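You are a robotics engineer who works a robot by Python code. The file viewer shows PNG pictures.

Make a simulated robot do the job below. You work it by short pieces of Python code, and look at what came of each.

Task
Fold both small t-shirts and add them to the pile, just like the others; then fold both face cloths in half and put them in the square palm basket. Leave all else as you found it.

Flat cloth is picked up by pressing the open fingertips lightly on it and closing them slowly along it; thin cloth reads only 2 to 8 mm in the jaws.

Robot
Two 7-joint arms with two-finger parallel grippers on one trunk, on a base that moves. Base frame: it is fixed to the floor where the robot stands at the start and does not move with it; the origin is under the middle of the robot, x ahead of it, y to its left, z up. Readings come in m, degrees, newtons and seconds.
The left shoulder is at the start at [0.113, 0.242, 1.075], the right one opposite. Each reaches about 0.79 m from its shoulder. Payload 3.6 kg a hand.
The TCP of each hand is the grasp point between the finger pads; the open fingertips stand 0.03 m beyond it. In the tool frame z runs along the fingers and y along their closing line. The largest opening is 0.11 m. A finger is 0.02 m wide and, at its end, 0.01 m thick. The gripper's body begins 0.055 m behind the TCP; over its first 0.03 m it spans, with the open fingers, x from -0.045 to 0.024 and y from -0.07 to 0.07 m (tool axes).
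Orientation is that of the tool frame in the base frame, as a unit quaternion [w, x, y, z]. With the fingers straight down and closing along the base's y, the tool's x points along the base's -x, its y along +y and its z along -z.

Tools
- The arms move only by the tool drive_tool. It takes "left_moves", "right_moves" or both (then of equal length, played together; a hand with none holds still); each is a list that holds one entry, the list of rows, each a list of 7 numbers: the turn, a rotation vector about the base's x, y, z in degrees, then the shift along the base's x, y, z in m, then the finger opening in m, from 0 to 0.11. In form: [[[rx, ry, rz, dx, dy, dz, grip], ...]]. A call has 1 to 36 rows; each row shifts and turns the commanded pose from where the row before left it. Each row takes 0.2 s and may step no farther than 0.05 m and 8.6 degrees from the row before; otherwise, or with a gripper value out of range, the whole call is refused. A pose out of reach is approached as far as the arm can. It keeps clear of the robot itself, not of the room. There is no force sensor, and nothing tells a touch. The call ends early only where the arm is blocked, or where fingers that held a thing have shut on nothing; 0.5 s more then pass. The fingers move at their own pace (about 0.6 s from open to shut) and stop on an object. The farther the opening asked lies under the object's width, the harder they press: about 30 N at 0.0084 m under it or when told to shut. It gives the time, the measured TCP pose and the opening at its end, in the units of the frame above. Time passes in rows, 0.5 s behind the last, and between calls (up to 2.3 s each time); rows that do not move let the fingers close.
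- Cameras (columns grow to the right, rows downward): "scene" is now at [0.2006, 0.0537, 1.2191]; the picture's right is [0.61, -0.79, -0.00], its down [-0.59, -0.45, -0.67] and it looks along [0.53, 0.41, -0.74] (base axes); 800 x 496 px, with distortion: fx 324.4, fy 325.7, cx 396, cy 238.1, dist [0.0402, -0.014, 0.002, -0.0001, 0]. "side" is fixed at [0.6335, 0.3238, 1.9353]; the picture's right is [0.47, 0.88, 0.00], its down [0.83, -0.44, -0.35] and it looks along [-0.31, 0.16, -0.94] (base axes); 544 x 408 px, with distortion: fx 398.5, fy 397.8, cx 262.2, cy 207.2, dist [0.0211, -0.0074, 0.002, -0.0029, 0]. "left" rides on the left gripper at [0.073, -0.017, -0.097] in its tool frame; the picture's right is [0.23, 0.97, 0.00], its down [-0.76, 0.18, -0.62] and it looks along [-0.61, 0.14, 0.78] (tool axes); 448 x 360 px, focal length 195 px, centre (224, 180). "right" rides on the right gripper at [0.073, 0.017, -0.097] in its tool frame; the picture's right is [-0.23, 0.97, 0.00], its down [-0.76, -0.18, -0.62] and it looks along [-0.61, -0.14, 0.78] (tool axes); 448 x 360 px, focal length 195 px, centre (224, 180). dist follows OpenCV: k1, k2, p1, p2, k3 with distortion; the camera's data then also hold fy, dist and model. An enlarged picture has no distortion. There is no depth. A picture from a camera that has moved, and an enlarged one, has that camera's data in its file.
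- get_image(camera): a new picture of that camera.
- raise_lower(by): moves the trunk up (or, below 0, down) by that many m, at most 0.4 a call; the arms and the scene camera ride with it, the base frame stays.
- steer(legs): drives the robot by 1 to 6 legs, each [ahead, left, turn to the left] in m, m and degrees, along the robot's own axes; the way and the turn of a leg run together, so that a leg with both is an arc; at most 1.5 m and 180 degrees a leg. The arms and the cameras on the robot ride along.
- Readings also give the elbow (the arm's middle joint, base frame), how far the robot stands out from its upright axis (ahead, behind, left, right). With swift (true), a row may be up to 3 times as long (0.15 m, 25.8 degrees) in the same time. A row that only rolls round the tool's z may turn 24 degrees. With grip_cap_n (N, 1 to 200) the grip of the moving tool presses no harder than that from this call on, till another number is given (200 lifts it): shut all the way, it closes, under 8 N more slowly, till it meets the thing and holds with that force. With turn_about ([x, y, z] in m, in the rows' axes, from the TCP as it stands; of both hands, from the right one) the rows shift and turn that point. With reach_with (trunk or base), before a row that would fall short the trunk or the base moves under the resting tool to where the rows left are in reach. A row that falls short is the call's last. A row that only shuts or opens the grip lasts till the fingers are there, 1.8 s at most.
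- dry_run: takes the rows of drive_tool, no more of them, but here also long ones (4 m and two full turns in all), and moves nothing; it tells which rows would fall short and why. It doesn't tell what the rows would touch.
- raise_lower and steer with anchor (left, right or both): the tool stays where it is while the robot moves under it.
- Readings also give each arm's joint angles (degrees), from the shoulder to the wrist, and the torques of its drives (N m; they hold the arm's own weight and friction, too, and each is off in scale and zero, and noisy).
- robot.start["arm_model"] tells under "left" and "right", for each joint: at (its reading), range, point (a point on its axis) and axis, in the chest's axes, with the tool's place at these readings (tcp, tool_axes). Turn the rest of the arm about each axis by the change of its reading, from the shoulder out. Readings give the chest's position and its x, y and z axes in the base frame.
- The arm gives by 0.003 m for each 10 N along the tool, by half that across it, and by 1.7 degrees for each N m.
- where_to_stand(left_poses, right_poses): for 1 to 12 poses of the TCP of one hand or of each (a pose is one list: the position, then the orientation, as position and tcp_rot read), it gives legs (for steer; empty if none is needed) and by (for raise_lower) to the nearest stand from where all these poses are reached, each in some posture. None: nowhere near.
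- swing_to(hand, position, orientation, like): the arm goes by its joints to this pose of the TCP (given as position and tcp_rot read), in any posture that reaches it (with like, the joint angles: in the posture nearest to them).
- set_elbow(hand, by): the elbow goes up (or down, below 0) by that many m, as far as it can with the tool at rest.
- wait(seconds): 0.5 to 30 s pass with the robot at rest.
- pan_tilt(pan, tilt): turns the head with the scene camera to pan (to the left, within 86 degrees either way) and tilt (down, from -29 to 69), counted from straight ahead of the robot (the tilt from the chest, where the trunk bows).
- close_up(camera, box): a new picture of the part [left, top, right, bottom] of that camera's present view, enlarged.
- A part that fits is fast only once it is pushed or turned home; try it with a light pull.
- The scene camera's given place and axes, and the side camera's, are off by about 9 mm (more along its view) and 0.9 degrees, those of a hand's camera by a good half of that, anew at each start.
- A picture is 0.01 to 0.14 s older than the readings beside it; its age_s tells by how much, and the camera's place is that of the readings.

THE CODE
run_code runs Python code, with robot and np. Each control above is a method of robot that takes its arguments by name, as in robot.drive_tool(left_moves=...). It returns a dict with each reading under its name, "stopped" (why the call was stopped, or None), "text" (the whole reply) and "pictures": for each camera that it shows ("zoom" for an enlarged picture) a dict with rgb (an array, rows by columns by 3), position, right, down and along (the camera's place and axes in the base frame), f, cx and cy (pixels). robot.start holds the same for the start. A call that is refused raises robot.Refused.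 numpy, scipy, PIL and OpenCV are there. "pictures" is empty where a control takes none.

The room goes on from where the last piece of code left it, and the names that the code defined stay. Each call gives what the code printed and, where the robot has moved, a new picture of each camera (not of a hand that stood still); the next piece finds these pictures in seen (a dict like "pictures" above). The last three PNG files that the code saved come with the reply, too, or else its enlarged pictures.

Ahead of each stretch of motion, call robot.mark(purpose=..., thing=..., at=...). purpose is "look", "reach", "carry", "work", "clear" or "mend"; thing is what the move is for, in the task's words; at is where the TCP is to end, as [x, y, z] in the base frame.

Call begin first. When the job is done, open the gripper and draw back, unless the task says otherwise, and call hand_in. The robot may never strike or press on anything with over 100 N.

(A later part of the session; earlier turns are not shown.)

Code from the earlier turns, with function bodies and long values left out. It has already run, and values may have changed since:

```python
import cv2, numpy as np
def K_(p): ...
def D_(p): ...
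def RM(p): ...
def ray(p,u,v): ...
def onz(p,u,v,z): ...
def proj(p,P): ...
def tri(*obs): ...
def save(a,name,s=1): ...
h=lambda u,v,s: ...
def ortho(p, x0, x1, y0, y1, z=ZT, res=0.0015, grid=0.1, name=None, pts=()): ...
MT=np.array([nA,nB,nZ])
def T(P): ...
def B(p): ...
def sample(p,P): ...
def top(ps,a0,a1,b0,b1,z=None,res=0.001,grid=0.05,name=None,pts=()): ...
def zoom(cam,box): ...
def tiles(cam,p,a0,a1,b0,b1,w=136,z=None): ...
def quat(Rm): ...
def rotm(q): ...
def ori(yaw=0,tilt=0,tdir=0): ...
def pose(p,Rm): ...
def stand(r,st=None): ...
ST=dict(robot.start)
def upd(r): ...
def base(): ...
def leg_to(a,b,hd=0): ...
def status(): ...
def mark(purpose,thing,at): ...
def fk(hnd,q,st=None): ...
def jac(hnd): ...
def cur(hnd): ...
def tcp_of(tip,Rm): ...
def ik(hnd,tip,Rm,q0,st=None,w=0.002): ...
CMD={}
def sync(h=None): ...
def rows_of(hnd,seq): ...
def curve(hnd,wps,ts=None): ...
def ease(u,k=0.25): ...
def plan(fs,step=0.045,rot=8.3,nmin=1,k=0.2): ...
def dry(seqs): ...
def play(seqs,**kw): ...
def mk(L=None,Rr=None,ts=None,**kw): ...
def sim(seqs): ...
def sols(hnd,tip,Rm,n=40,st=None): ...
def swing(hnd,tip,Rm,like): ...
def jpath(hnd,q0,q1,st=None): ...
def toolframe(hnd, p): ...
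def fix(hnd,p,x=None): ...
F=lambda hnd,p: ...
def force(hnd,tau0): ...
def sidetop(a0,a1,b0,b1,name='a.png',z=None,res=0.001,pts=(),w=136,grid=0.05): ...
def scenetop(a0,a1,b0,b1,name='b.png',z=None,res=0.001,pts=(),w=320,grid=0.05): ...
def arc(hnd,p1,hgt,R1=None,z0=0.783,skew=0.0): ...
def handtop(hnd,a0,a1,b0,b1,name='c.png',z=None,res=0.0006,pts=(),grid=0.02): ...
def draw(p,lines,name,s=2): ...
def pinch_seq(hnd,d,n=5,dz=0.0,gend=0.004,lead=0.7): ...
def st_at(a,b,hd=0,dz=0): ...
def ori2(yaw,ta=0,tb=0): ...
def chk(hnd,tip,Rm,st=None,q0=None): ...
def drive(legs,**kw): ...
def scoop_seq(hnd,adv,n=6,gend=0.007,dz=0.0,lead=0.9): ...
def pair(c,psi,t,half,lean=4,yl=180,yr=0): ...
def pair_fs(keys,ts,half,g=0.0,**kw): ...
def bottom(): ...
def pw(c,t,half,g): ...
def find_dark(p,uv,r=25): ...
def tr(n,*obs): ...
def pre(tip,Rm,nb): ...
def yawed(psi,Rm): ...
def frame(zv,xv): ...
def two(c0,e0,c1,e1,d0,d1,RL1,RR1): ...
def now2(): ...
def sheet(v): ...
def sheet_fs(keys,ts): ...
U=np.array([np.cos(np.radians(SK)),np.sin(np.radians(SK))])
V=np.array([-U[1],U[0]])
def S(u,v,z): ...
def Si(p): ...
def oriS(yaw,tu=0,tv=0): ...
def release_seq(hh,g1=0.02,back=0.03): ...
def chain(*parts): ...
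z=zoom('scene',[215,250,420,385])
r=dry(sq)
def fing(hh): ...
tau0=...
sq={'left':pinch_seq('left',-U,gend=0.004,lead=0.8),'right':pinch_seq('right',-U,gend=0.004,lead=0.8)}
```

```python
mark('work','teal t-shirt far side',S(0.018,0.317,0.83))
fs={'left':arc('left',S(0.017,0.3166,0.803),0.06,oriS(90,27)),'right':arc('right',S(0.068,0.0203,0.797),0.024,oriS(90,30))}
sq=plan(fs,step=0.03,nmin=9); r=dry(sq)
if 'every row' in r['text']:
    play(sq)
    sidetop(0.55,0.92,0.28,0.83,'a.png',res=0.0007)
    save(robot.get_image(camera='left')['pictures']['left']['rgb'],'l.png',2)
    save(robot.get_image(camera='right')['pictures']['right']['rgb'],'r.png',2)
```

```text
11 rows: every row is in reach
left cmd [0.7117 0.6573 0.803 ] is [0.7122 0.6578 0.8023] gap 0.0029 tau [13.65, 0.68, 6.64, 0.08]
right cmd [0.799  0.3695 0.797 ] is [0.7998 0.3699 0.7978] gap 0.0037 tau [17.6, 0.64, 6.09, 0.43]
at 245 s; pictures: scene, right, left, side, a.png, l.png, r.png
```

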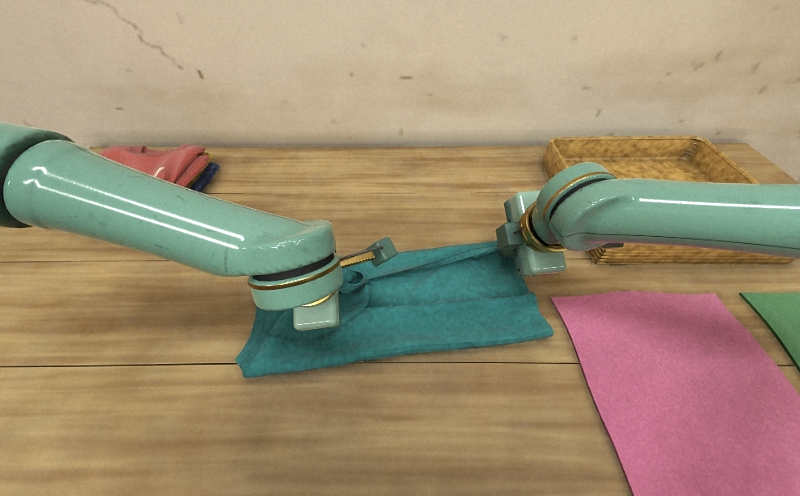

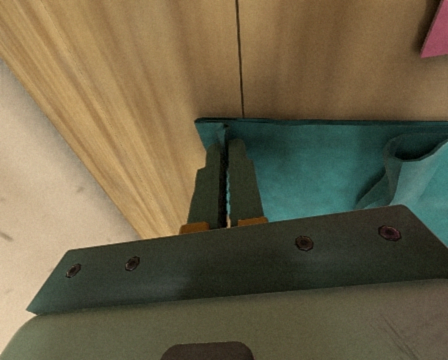

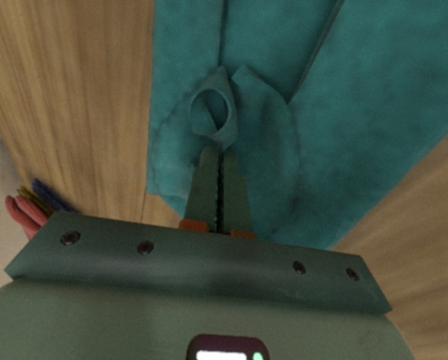

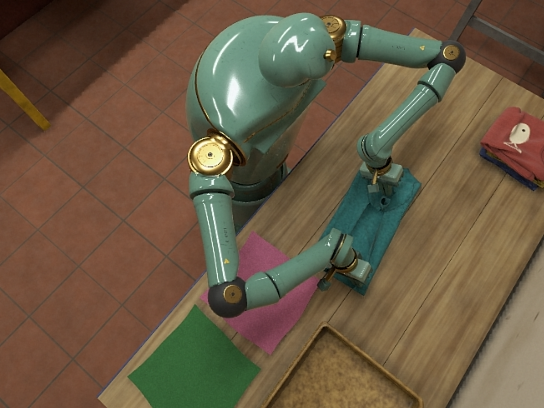

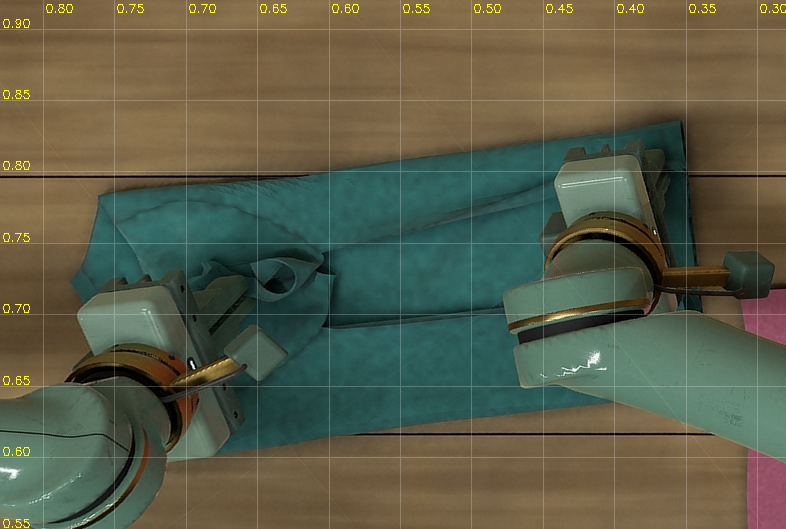

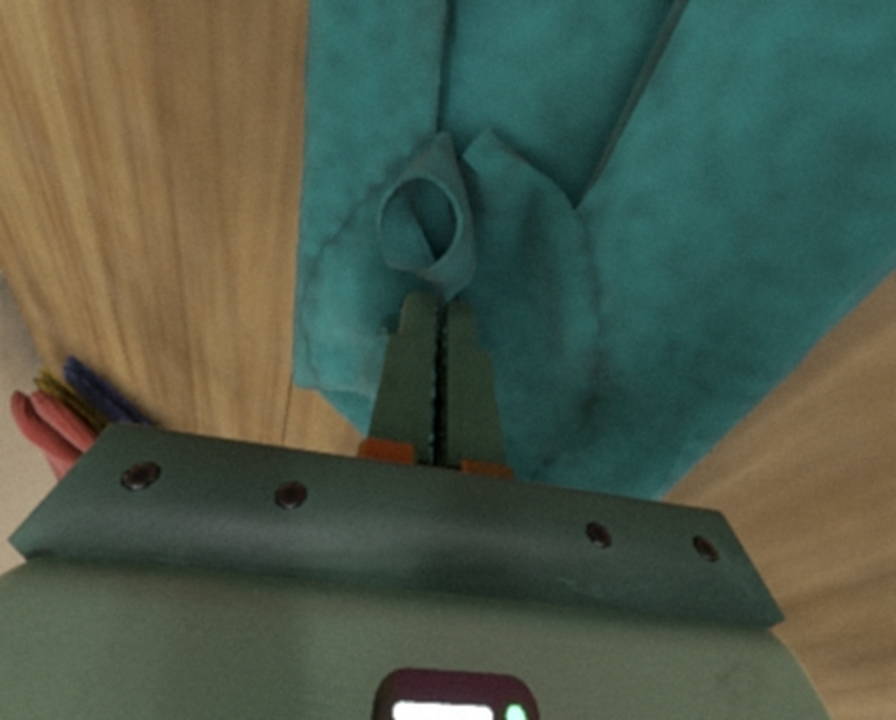

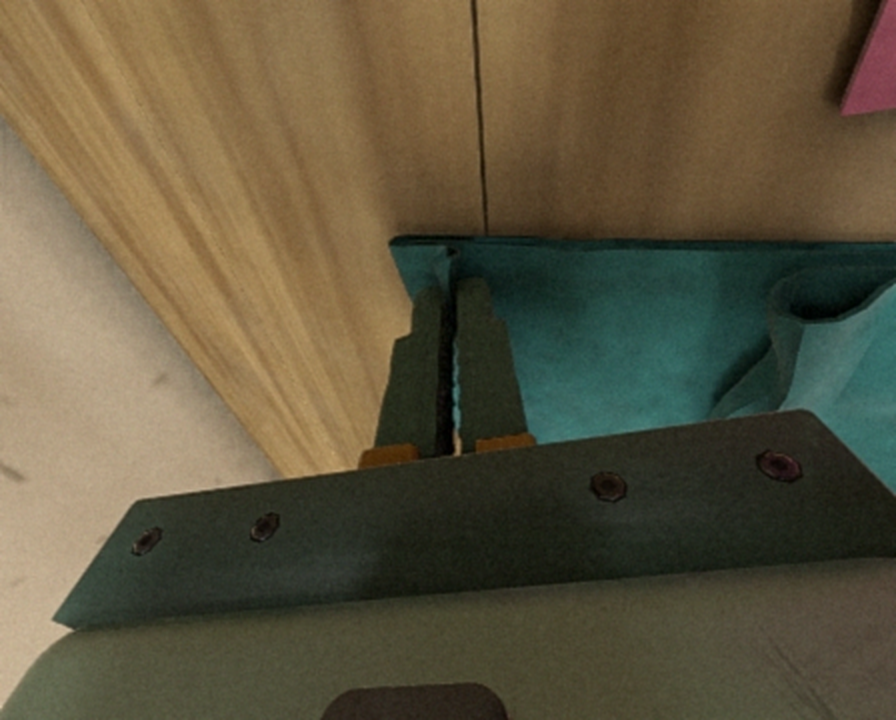

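```python
mark('work','teal t-shirt far side',S(0.008,0.317,0.83))
sq=chain(lambda:mk(L=[(S(0.007,0.3166,0.801),oriS(90,30),0.0)],Rr=[(S(0.049,0.0203,0.796),oriS(90,33),0.0)],step=0.012),
   lambda:{hh:release_seq(hh) for hh in ('left','right')},
   lambda:mk(L=[(S(0.02,0.315,0.842),oriS(90,15),0.008),(S(0.058,0.312,0.825),oriS(90,3),0.0)],
             Rr=[(S(0.0,0.018,0.84),oriS(75,20),0.024),(S(-0.035,0.015,0.855),oriS(55,10),0.03)],ts=[1,2],step=0.03))
r=dry(sq)
if 'every row' in r['text']:
    play(sq)
    sidetop(0.55,0.92,0.28,0.83,'a.png',res=0.0007)
    handtop('left',0.60,0.84,0.56,0.78,'c.png',z=0.793,res=0.0004,pts=[cur('left')[0][:2]])
    save(robot.get_image(camera='right')['pictures']['right']['rgb'],'r.png',2)
```

```text
13 rows: every row is in reach
right cmd [0.6974 0.3516 0.855 ] is [0.6978 0.3518 0.8552] gap 0.03 tau [15.18, -1.81, 5.68, -0.38]
left cmd [0.753  0.6578 0.825 ] is [0.7539 0.6584 0.8245] gap 0.0 tau [16.63, 0.52, 7.6, -0.08]
at 248 s; pictures: scene, right, left, side, a.png, c.png, r.png
```

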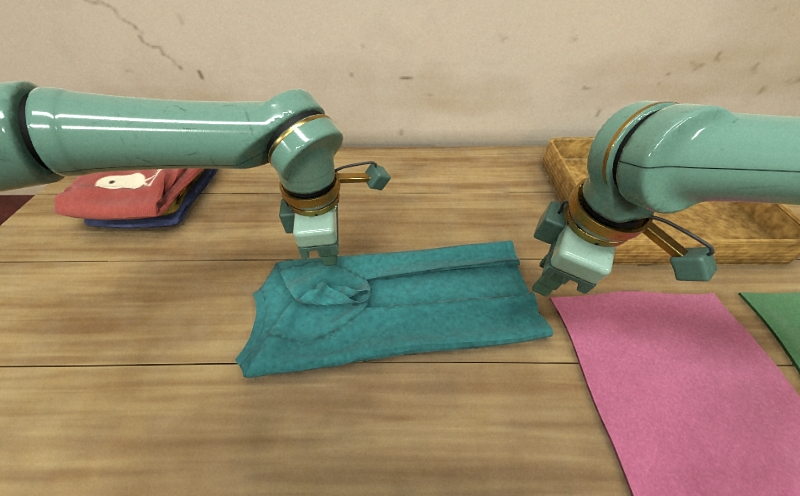

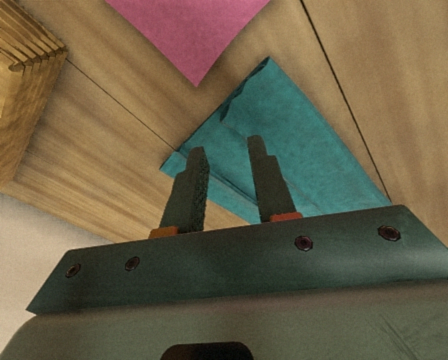

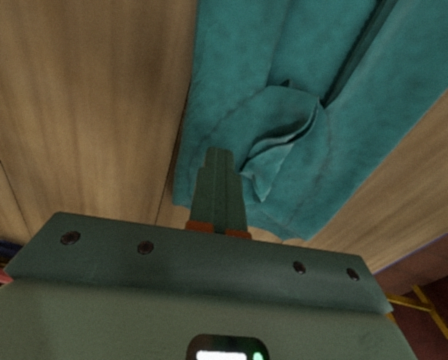

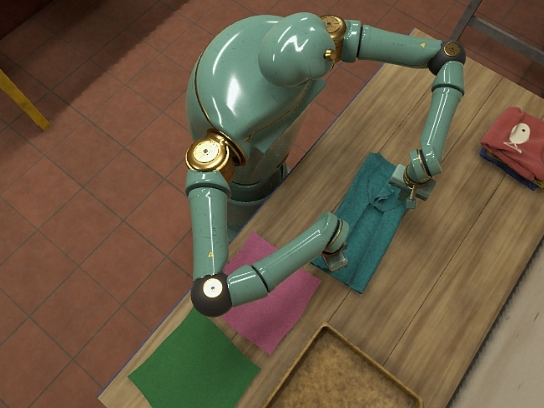

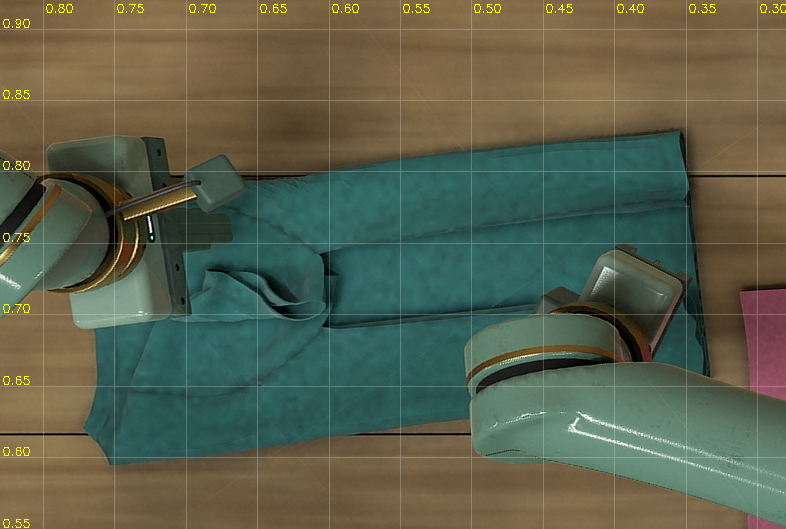

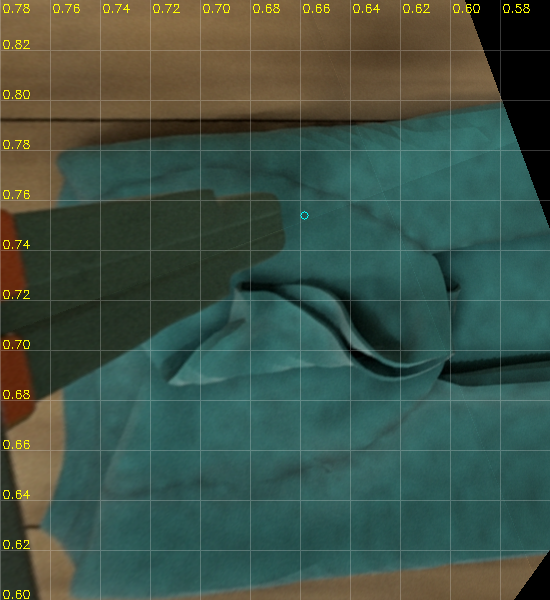

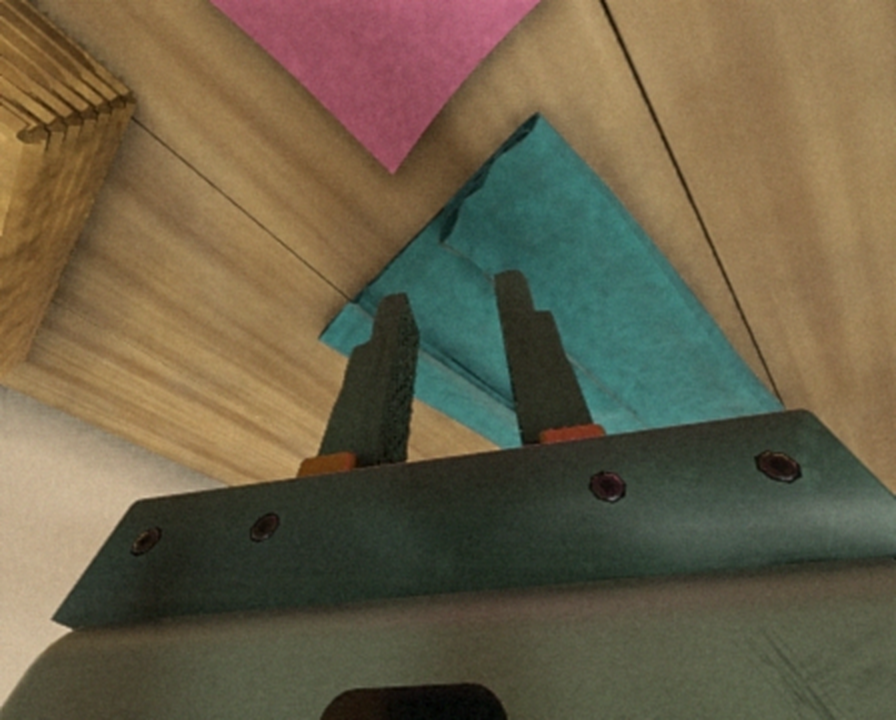

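```python
mark('work','teal t-shirt far sleeve',S(-0.06,0.318,0.83))
sq=mk(L=[(S(0.052,0.318,0.803),oriS(90),0.0),(S(0.035,0.318,0.7965),oriS(90),0.0),(S(-0.02,0.318,0.796),oriS(90),0.0),(S(-0.055,0.318,0.796),oriS(90),0.0),(S(-0.068,0.31,0.83),oriS(93),0.0)],ts=[0.8,1.5,3.2,4.3,5.3],step=0.022)
r=dry(sq)
if 'every row' in r['text']:
    play(sq)
    sidetop(0.55,0.92,0.28,0.83,'a.png',res=0.0007)
    save(robot.get_image(camera='left')['pictures']['left']['rgb'],'l.png',2)
```

```text
11 rows: every row is in reach
left cmd [0.6282 0.6402 0.83  ] is [0.6278 0.6405 0.8296] gap 0.0 tau [14.01, 1.21, 7.13, -0.48]
at 251 s; pictures: scene, left, side, a.png, l.png
```

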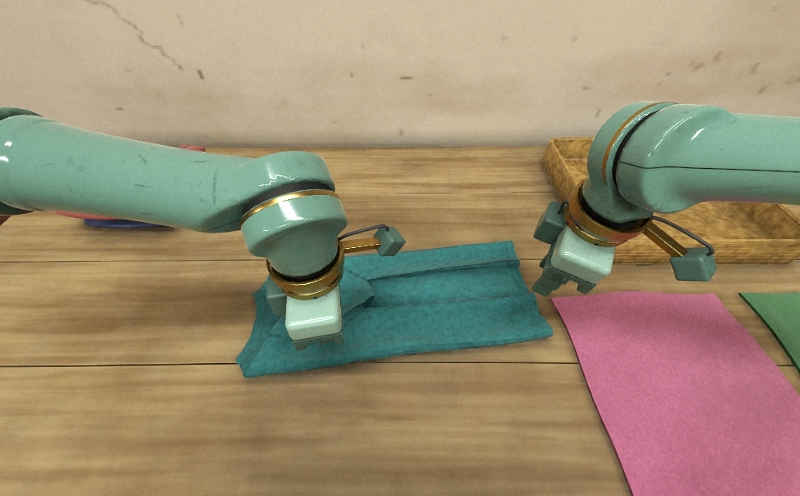

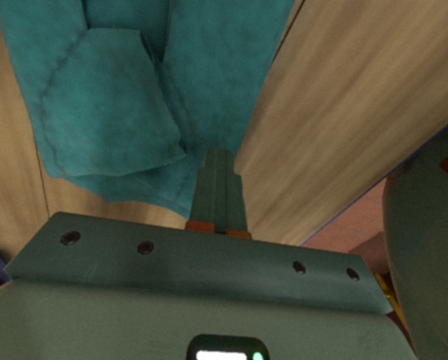

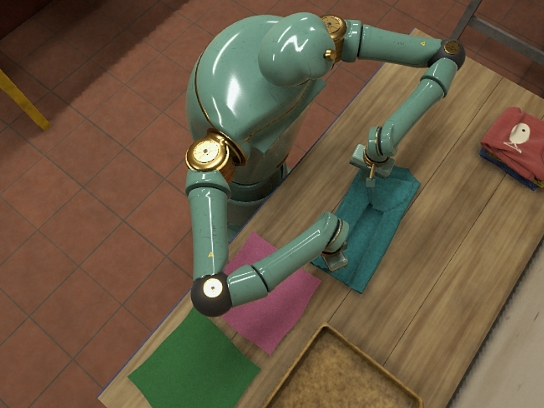

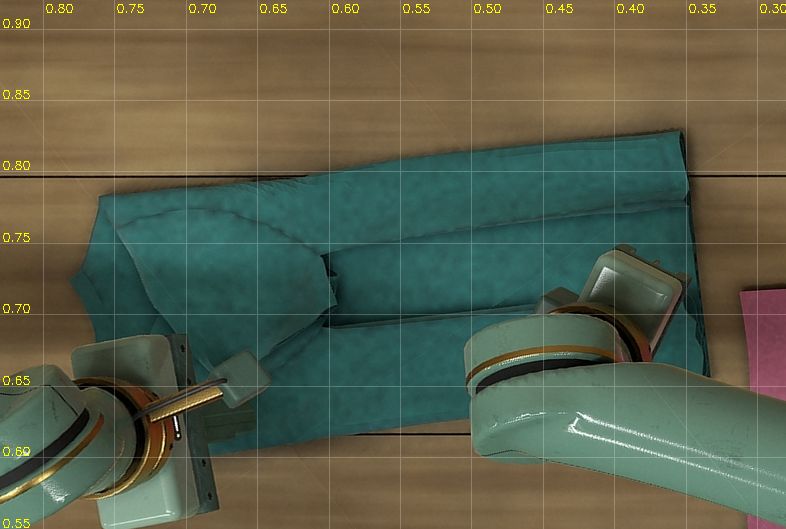

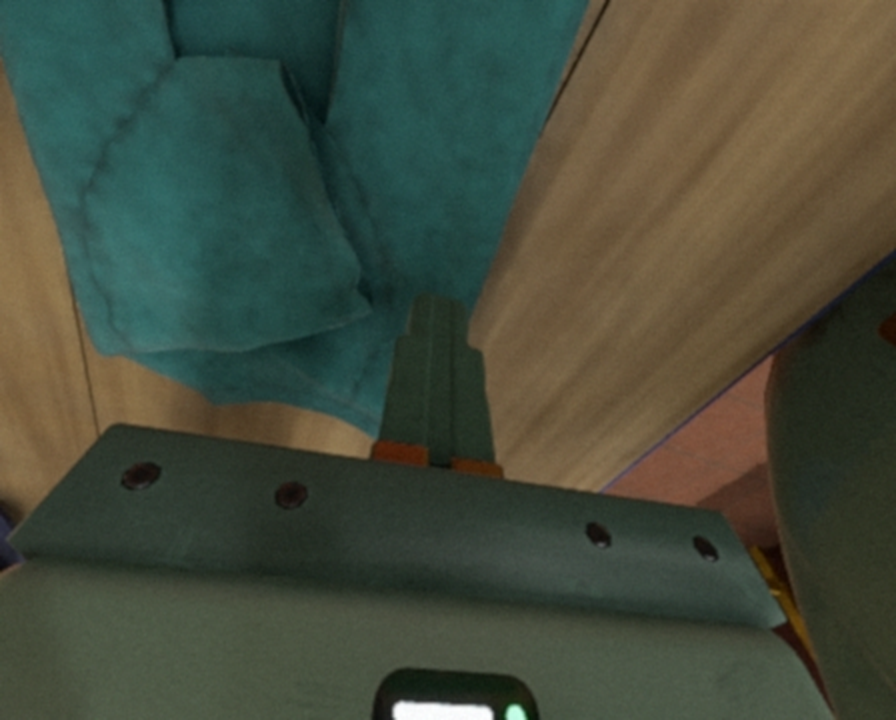

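```python
for bb in [(0.232,0.46,0),(0.232,0.44,0),(0.22,0.45,5)]:
    st=st_at(*bb); print(bb)
    chk('left',S(0.072,0.023,0.781).round(3),oriS(180,-6),st); chk('right',S(-0.066,0.023,0.781).round(3),oriS(0,8),st)
    chk('left',S(0.072,0.13,0.91).round(3),oriS(180,-6),st); chk('right',S(-0.066,0.13,0.91).round(3),oriS(0,8),st)
for bb in [(0.232,0.60,0),(0.215,0.60,0)]:
    st=st_at(*bb); print(bb)
    chk('left',S(0.072,0.385,0.808).round(3),oriS(180,-6,-25),st); chk('right',S(-0.066,0.385,0.808).round(3),oriS(0,8,-25),st)
    chk('left',S(0.072,0.385,0.808).round(3),oriS(180,-6,-10),st); chk('right',S(-0.066,0.385,0.808).round(3),oriS(0,8,-10),st)
```

```text
(0.232, 0.46, 0)
left [0.803 0.373 0.781] [  97.  -16.  -95.   36. -119.  104.   27.] err 0.0 elbow [0.63 0.59 1.04]
right [0.666 0.356 0.781] [ 106.   32. -108.  124.   99.  -89.  114.] err 0.0 elbow [0.62 0.07 1.08]
left [0.789 0.479 0.91 ] [ 112.    9.  -91.   71. -116.  116.   31.] err 0.0 elbow [0.65 0.72 1.12]
right [0.652 0.462 0.91 ] [ 133.   11. -107.  115.  127.  -83.  115.] err 0.0 elbow [0.62 0.18 1.22]
(0.232, 0.44, 0)
left [0.803 0.373 0.781] [  98.  -11.  -94.   44. -120.  104.   29.] err 0.0 elbow [0.64 0.59 1.04]
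right [0.666 0.356 0.781] [ 107.   28. -108.  122.  100.  -89.  116.] err 0.0 elbow [0.63 0.07 1.08]
left [0.789 0.479 0.91 ] [ 112.   13.  -92.   74. -116.  115.   30.] err 0.0 elbow [0.65 0.72 1.12]
right [0.652 0.462 0.91 ] [ 133.    8. -107.  111.  128.  -83.  115.] err 0.0 elbow [0.62 0.18 1.22]
(0.22, 0.45, 5)
left [0.803 0.373 0.781] [  96.  -21.  -90.   32. -124.  102.   23.] err 1.64 elbow [0.6  0.58 1.03]
right [0.666 0.356 0.781] [ 107.   37. -108.  126.   99.  -89.  116.] err 0.0 elbow [0.63 0.07 1.08]
left [0.789 0.479 0.91 ] [ 112.    0.  -93.   59. -115.  116.   22.] err 0.0 elbow [0.62 0.7  1.12]
right [0.652 0.462 0.91 ] [ 133.   16. -109.  116.  127.  -83.  117.] err 0.0 elbow [0.63 0.18 1.22]
(0.232, 0.6, 0)
left [0.758 0.732 0.808] [  90.   45.  -83.   99. -106.   83.   33.] err 0.0 elbow [0.57 1.04 1.02]
right [0.621 0.715 0.808] [  89.  -21.  -90.   81.  134. -156.  159.] err 1.51 elbow [0.61 0.5  1.  ]
left [0.758 0.732 0.808] [  97.   37.  -88.   96. -117.   97.   36.] err 0.0 elbow [0.6  1.01 1.04]
right [0.621 0.715 0.808] [ 121.  -20. -112.   90.  126.  -88.  124.] err 0.0 elbow [0.62 0.49 1.15]
(0.215, 0.6, 0)
left [0.758 0.732 0.808] [  91.   43.  -83.   94. -105.   84.   30.] err 0.0 elbow [0.56 1.03 1.02]
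right [0.621 0.715 0.808] [  90.  -21.  -90.   78.  131. -153.  153.] err 1.42 elbow [0.6  0.5  1.01]
left [0.758 0.732 0.808] [  97.   35.  -89.   92. -116.   97.   33.] err 0.0 elbow [0.59 1.   1.04]
right [0.621 0.715 0.808] [ 120.  -19. -112.   87.  125.  -89.  122.] err 0.0 elbow [0.6  0.48 1.14]
at 251 s; pictures: none, as the robot has not moved
```

```python
mark('reach','teal t-shirt hem',S(0.072,0.023,0.83))
r=drive([leg_to(0.232,0.45,0)])
print(CMD['left'][0],CMD['right'][0])
sq=mk(L=[([0.76,0.47,0.86],oriS(135,-3),0.02),([0.80,0.39,0.83],oriS(172,-6),0.032),(S(0.073,0.023,0.804),oriS(180,-6),0.032)],
      Rr=[([0.67,0.29,0.85],oriS(22,8),0.032),([0.665,0.34,0.83],oriS(4,8),0.032),(S(-0.066,0.025,0.804),oriS(0,8),0.032)],ts=[1.5,2.6,3.2],step=0.045)
sim(sq); r=dry(sq)
if 'every row' in r['text']:
    play(sq); tau0={hh:list(ST[hh+'_joint torques']) for hh in ('left','right')}
    handtop('left',0.73,0.88,0.30,0.45,'c.png',z=0.786,res=0.0003,pts=[q[:2] for q in fing('left')])
    handtop('right',0.60,0.75,0.28,0.43,'d.png',z=0.786,res=0.0003,pts=[q[:2] for q in fing('right')])
    print(fing('left'),fing('right'))
```

```text
base [0.2311 0.4471 0.    ]
[0.6281 0.5359 0.83  ] [0.6979 0.2474 0.8553]
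left 3 [ 110.   26.  -98.  110. -117.  101.  -12.] 0.0 elbow [0.63 0.8  1.1 ]
left 7 [ 109.   14.  -95.   85. -116.  105.   -0.] 0.0 elbow [0.65 0.74 1.1 ]
left 11 [ 104.   -5.  -94.   56. -117.  107.   19.] 0.0 elbow [0.65 0.64 1.07]
left 15 [ 100.  -12.  -94.   43. -118.  106.   28.] 0.0 elbow [0.64 0.59 1.05]
left 16 [ 100.  -12.  -94.   42. -119.  106.   28.] 0.0 elbow [0.64 0.59 1.05]
right 3 [ 116.   50. -103.  129.  112.  -95.   57.] 0.0 elbow [ 0.56 -0.02  1.11]
right 7 [ 118.   44. -106.  130.  112.  -92.   83.] 0.0 elbow [0.58 0.01 1.12]
right 11 [ 117.   35. -108.  127.  109.  -89.  105.] 0.0 elbow [0.61 0.05 1.12]
right 15 [ 113.   29. -110.  124.  104.  -87.  114.] 0.0 elbow [0.62 0.08 1.11]
right 16 [ 113.   29. -110.  124.  104.  -87.  115.] 0.0 elbow [0.63 0.08 1.11]
17 rows: every row is in reach
left cmd [0.8036 0.3728 0.804 ] is [0.8033 0.373  0.8035] gap 0.033 tau [18.07, 0.08, 5.78, 0.1]
right cmd [0.6654 0.3577 0.804 ] is [0.6658 0.3577 0.8041] gap 0.033 tau [17.65, 0.64, 6.15, 0.65]
[array([0.8054, 0.3566, 0.8035]), array([0.8013, 0.3894, 0.8034]), array([0.8066, 0.3467, 0.8036]), array([0.8   , 0.3993, 0.8033])] [array([0.6636, 0.3741, 0.804 ]), array([0.6679, 0.3414, 0.8041]), array([0.6623, 0.384 , 0.804 ]), array([0.6692, 0.3315, 0.8042])]
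at 256 s; pictures: scene, right, left, side, c.png, d.png
```

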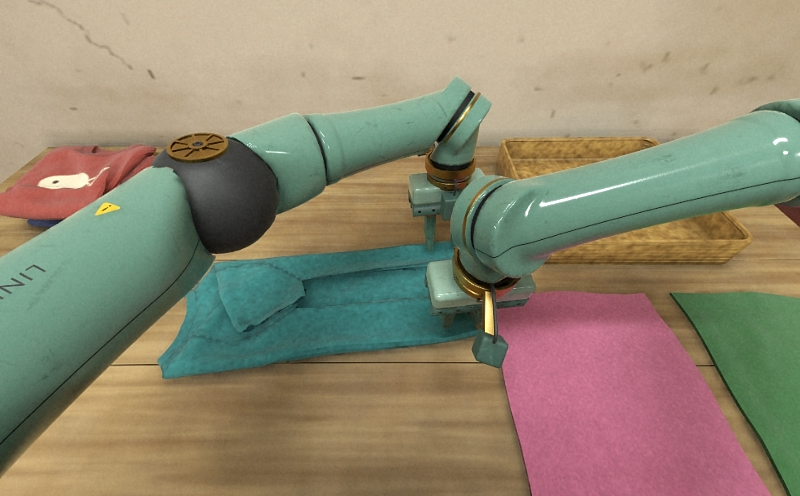

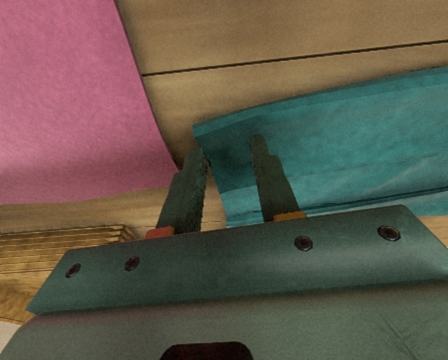

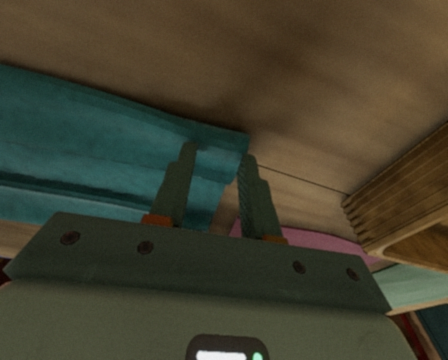

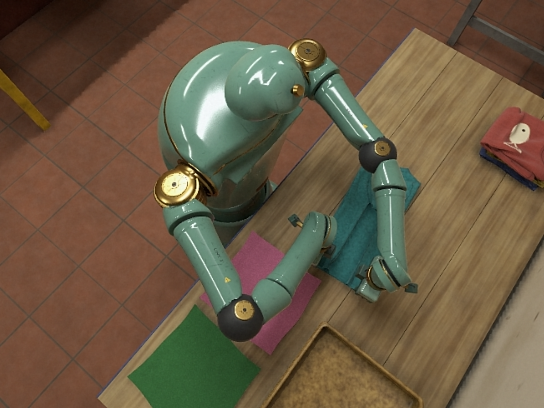

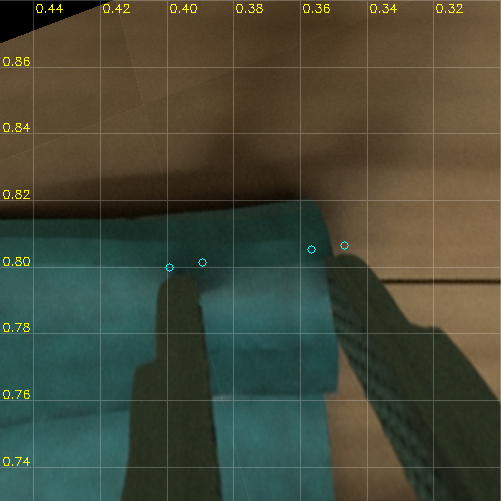

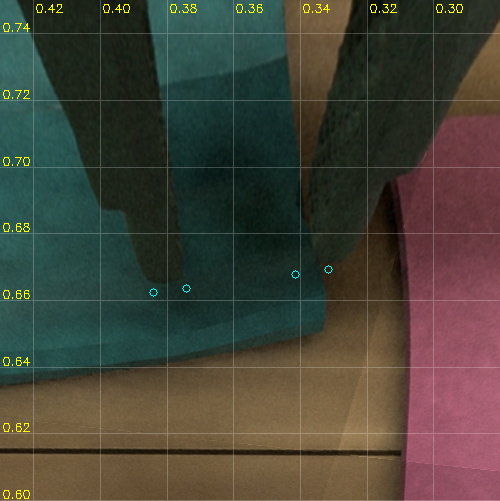

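```python
mark('reach','teal t-shirt hem',S(0.072,0.035,0.811))
sq=mk(L=[([0.802,0.375,0.7812],oriS(180,-6),0.032)],Rr=[([0.6657,0.3575,0.7812],oriS(0,8),0.032)],step=0.012)
play(sq); print([force(hh,tau0[hh]).round(1) for hh in ('left','right')])
sq={'left':pinch_seq('left',V,gend=0.006,lead=0.9),'right':pinch_seq('right',V,gend=0.006,lead=0.9)}
play(sq); print([force(hh,tau0[hh]).round(1) for hh in ('left','right')]); print(Si(CMD['left'][0]),Si(CMD['right'][0]))
for hh in ('left','right'): save(zoom(hh,[134,80,314,224])['rgb'],hh+'.png',1)
```

```text
left cmd [0.802  0.375  0.7812] is [0.8011 0.3758 0.7846] gap 0.03 tau [13.54, -0.55, 3.18, -0.03]
right cmd [0.6657 0.3575 0.7812] is [0.6653 0.3585 0.7848] gap 0.0321 tau [13.32, 0.32, 3.72, 0.02]
[array([-3. ,  3.4, 12.1]), array([-1.8, -2.8, 13.5])]
left cmd [0.8004 0.3879 0.7812] is [0.8    0.3873 0.785 ] gap 0.0039 tau [14.55, 0.95, 3.66, -0.69]
right cmd [0.6641 0.3704 0.7812] is [0.6637 0.3701 0.785 ] gap 0.0036 tau [14.39, -0.48, 3.78, -0.01]
[array([-3.8,  1.1,  9.8]), array([-2.1, -4. , 12.2])]
[0.0717 0.0383] [-0.0657  0.0378]
at 264 s; pictures: scene, right, left, side, left.png, right.png
```

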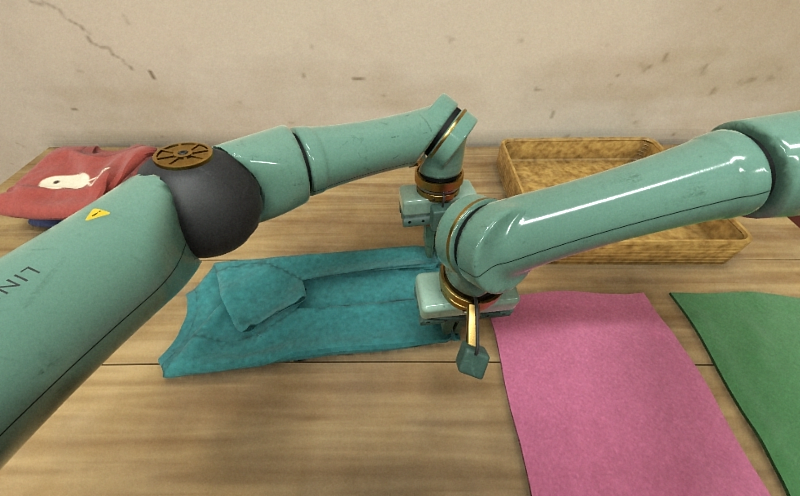

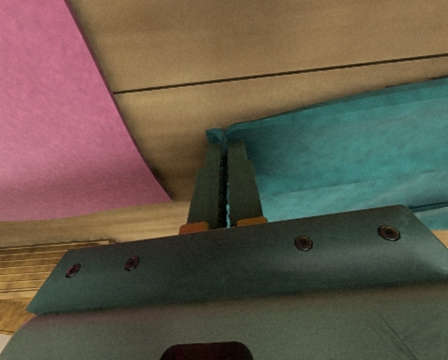

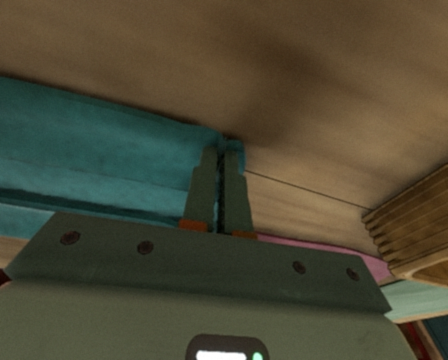

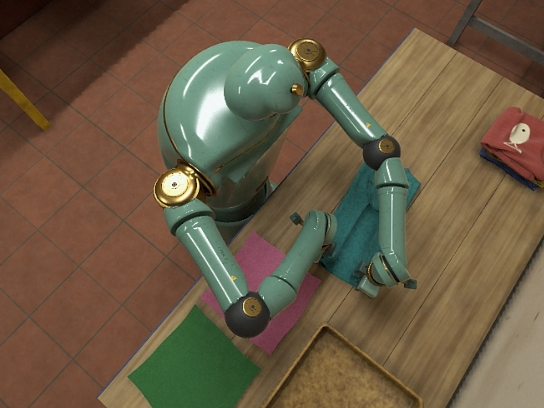

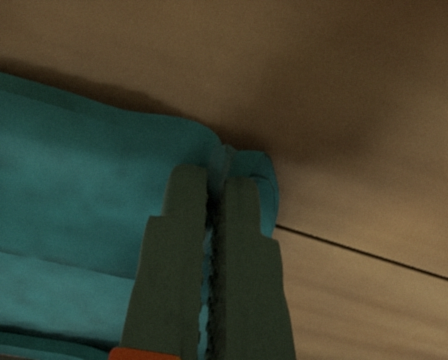

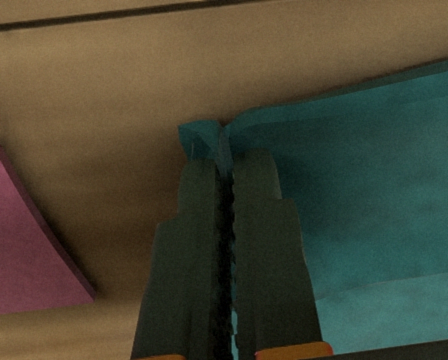

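```python
mark('work','teal t-shirt hem over to the collar',S(0.072,0.41,0.84))
def hp(v,z,t=0): return (S(0.0725,v,z),oriS(180,-6,t),0.0),(S(-0.0665,v,z),oriS(0,8,t),0.0)
ks=[hp(0.05,0.825),hp(0.085,0.875),hp(0.13,0.908)]
sq=mk(L=[k[0] for k in ks],Rr=[k[1] for k in ks],ts=[1,2,3],step=0.03); r=dry(sq)
if 'every row' in r['text']:
    play(sq)
    z=zoom('scene',[200,180,520,400]); save(z['rgb'],'z1.png',1.2)
    for hh in ('left','right'): save(robot.get_image(camera=hh)['pictures'][hh]['rgb'],hh+'.png',1.6)
```

```text
8 rows: every row is in reach
left cmd [0.7899 0.479  0.908 ] is [0.7897 0.4796 0.9083] gap 0.0037 tau [17.59, 0.88, 6.78, -0.57]
right cmd [0.6519 0.4618 0.908 ] is [0.6518 0.4618 0.908 ] gap 0.0034 tau [16.61, 1.64, 5.42, -1.02]
at 266 s; pictures: scene, right, left, side, z1.png, left.png, right.png
```

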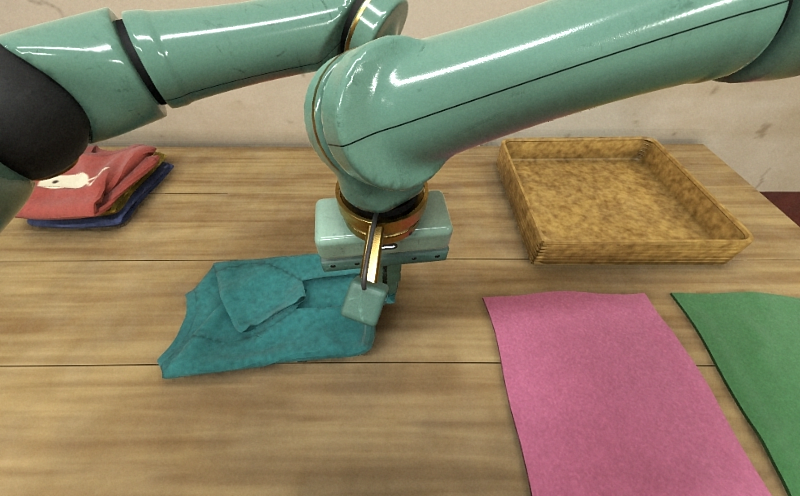

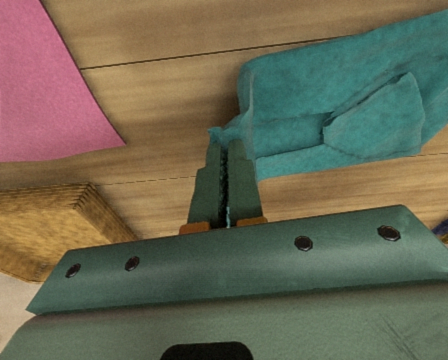

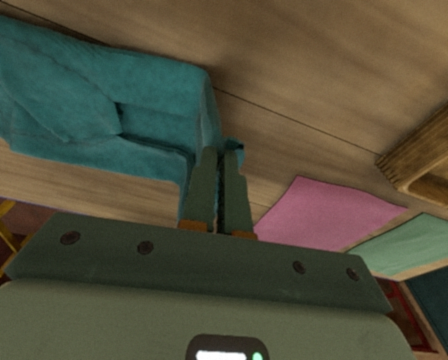

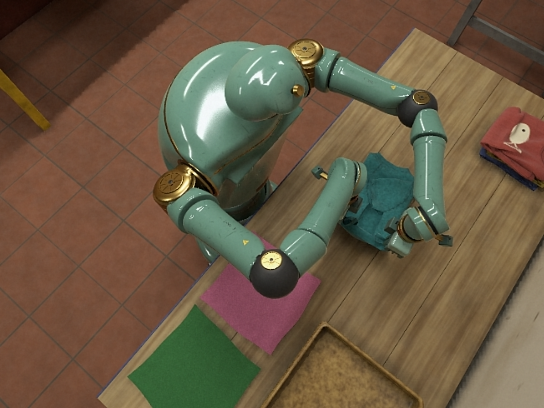

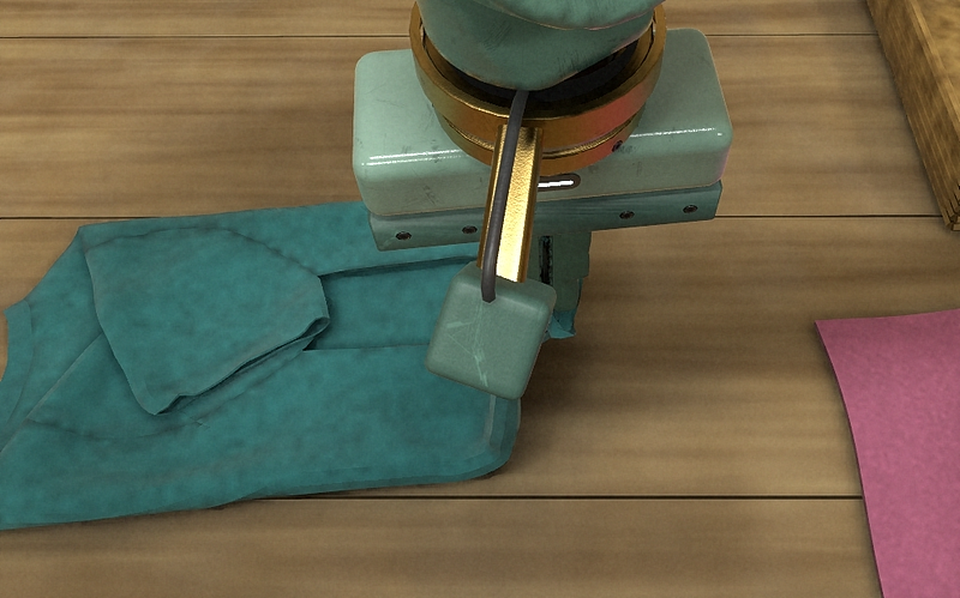

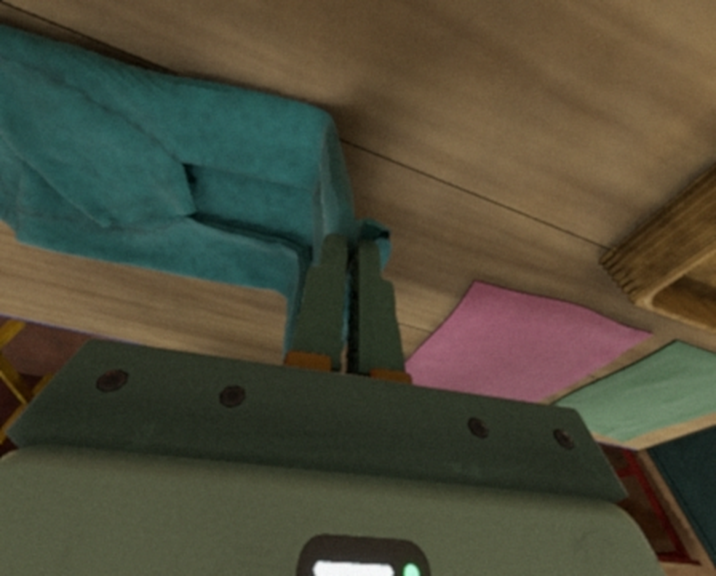

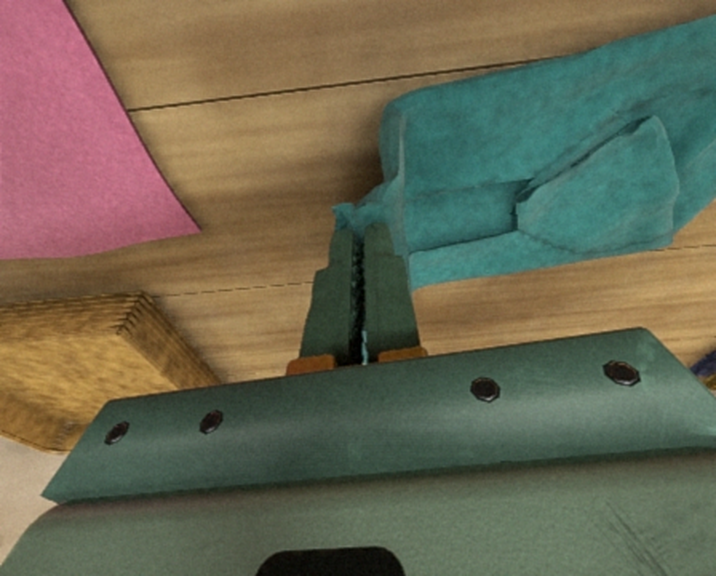

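```python
b0=base(); tg=np.array(b0[:2])+V*0.188
r=drive([leg_to(tg[0],tg[1],0)]); print(Si(CMD['left'][0]),Si(CMD['right'][0]))
ks=[hp(0.365,0.875,-4),hp(0.398,0.835,-8),hp(0.408,0.812,-10)]
sq=mk(L=[k[0] for k in ks],Rr=[k[1] for k in ks],ts=[1,2,3],step=0.026); sim(sq); r=dry(sq)
if 'every row' in r['text']:
    play(sq)
    sidetop(0.55,0.92,0.45,0.88,'a.png',res=0.0006)
    for hh in ('left','right'): save(robot.get_image(camera=hh)['pictures'][hh]['rgb'],hh+'.png',1.8)
```

```text
base [ 0.2063  0.6405 -0.2   ]
[0.0727 0.3213] [-0.0665  0.3206]
left 3 [ 105.   25.  -89.   85. -117.  107.   34.] 0.0 elbow [0.61 0.98 1.08]
left 7 [  97.   32.  -88.   90. -117.   99.   33.] 0.0 elbow [0.59 1.02 1.04]
left 8 [  97.   32.  -87.   90. -117.   98.   33.] 0.0 elbow [0.59 1.02 1.04]
right 3 [ 124.   -4. -105.  102.  125.  -91.  123.] 0.0 elbow [0.61 0.45 1.17]
right 7 [ 119.  -15. -110.   91.  124.  -92.  124.] 0.0 elbow [0.61 0.5  1.14]
right 8 [ 118.  -15. -110.   91.  124.  -92.  124.] 0.0 elbow [0.61 0.5  1.14]
9 rows: every row is in reach
left cmd [0.7555 0.7548 0.812 ] is [0.7551 0.7547 0.8118] gap 0.0037 tau [16.7, 0.58, 7.52, -0.03]
right cmd [0.6176 0.7377 0.812 ] is [0.6174 0.7374 0.8126] gap 0.0034 tau [16.01, 3.67, 5.48, -0.65]
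at 270 s; pictures: scene, right, left, side, a.png, left.png, right.png
```

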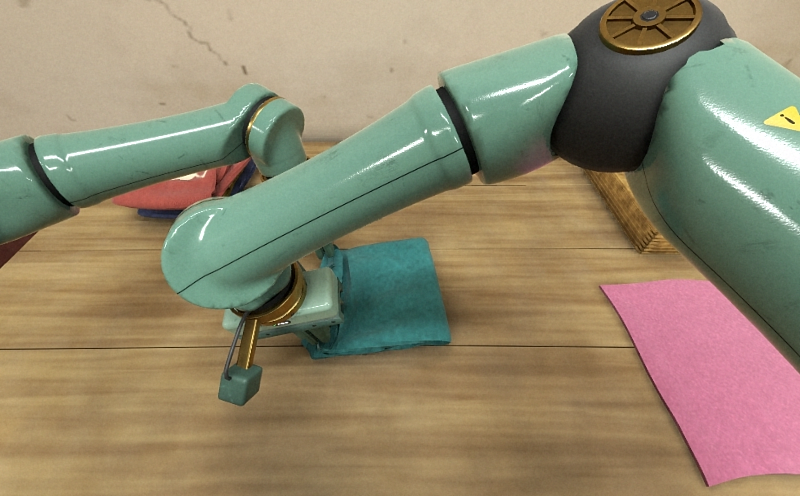

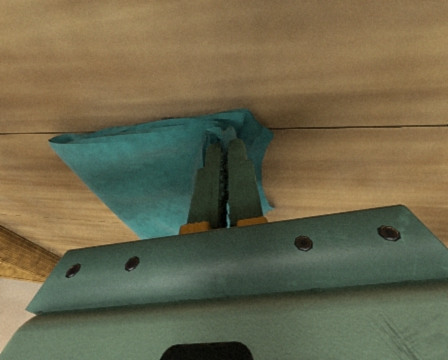

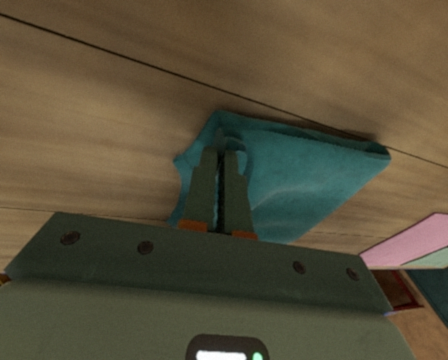

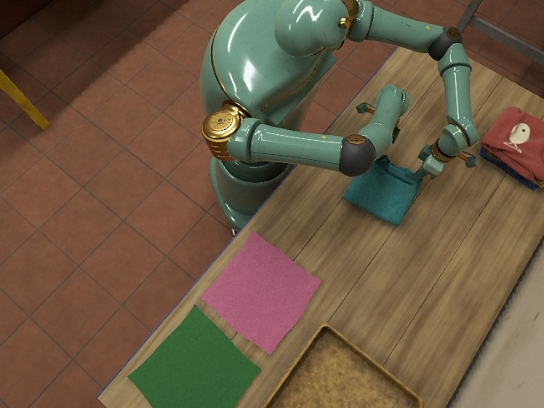

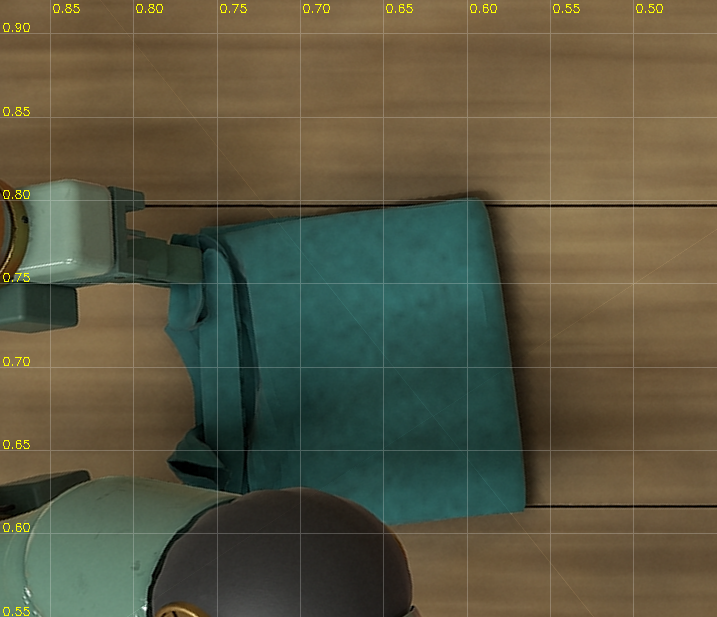

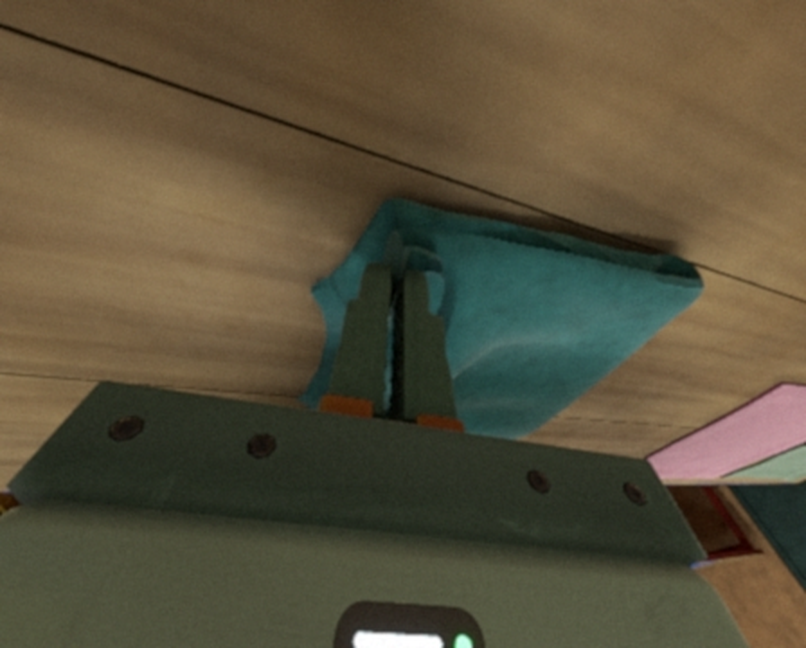

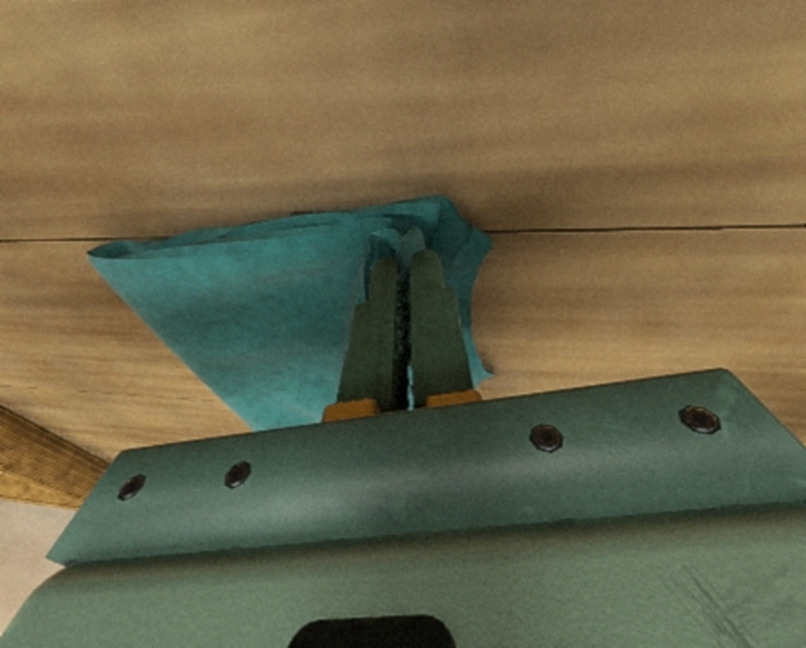

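```python
def hp(v,z,t=0,g=0.0): return (S(0.0725,v,z),oriS(180,-6,t),g),(S(-0.0665,v,z),oriS(0,8,t),g)
def both(ks,ts,**kw): return mk(L=[k[0] for k in ks],Rr=[k[1] for k in ks],ts=ts,**kw)
sq=chain(lambda:both([hp(0.409,0.808,-10)],[1]),
  lambda:{hh:release_seq(hh,0.02,0.024) for hh in ('left','right')},
  lambda:both([hp(0.385,0.84,-2,0.006),hp(0.362,0.82,4),hp(0.366,0.804,6),hp(0.41,0.8025,8),hp(0.455,0.8015,10),hp(0.468,0.84,12)],[1,2,2.9,4.5,6,7.3],step=0.024))
sim(sq); r=dry(sq)
if 'every row' in r['text']:
    mark('work','teal t-shirt hem',S(0.072,0.468,0.87)); play(sq)
    sidetop(0.55,0.92,0.45,0.88,'a.png',res=0.0006)
    for hh in ('left','right'): save(robot.get_image(camera=hh)['pictures'][hh]['rgb'],hh+'.png',1.8)
```

```text
right 3 [ 120.  -15. -110.   92.  125.  -92.  124.] 0.0 elbow [0.6  0.5  1.15]
right 7 [ 121.   -5. -107.  101.  120.  -87.  123.] 0.0 elbow [0.62 0.45 1.15]
right 11 [ 113.    4. -108.  109.  105.  -78.  122.] 0.0 elbow [0.63 0.4  1.11]
right 15 [ 110.   -7. -105.   97.  105.  -77.  122.] 0.0 elbow [0.62 0.46 1.1 ]
right 19 [ 113.   -8. -101.   96.  109.  -78.  121.] 0.0 elbow [0.62 0.47 1.11]
left 3 [  98.   32.  -88.   90. -116.   99.   33.] 0.0 elbow [0.6  1.02 1.05]
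left 7 [ 104.   25.  -92.   85. -118.  106.   34.] 0.0 elbow [0.61 0.98 1.07]
left 11 [ 103.   16.  -98.   78. -121.  109.   34.] 0.0 elbow [0.63 0.94 1.06]
left 15 [ 105.   27. -101.   86. -123.  110.   31.] 0.0 elbow [0.61 0.99 1.07]
left 19 [ 111.   28. -103.   88. -122.  115.   28.] 0.0 elbow [0.61 1.   1.1 ]
20 rows: every row is in reach
right cmd [0.6102 0.7972 0.84  ] is [0.6104 0.7962 0.8401] gap 0.0 tau [16.37, 2.05, 6.57, -0.7]
left cmd [0.7481 0.8144 0.84  ] is [0.7477 0.8138 0.8401] gap 0.0 tau [17.73, 0.07, 6.98, -0.86]
at 275 s; pictures: scene, right, left, side, a.png, left.png, right.png
```

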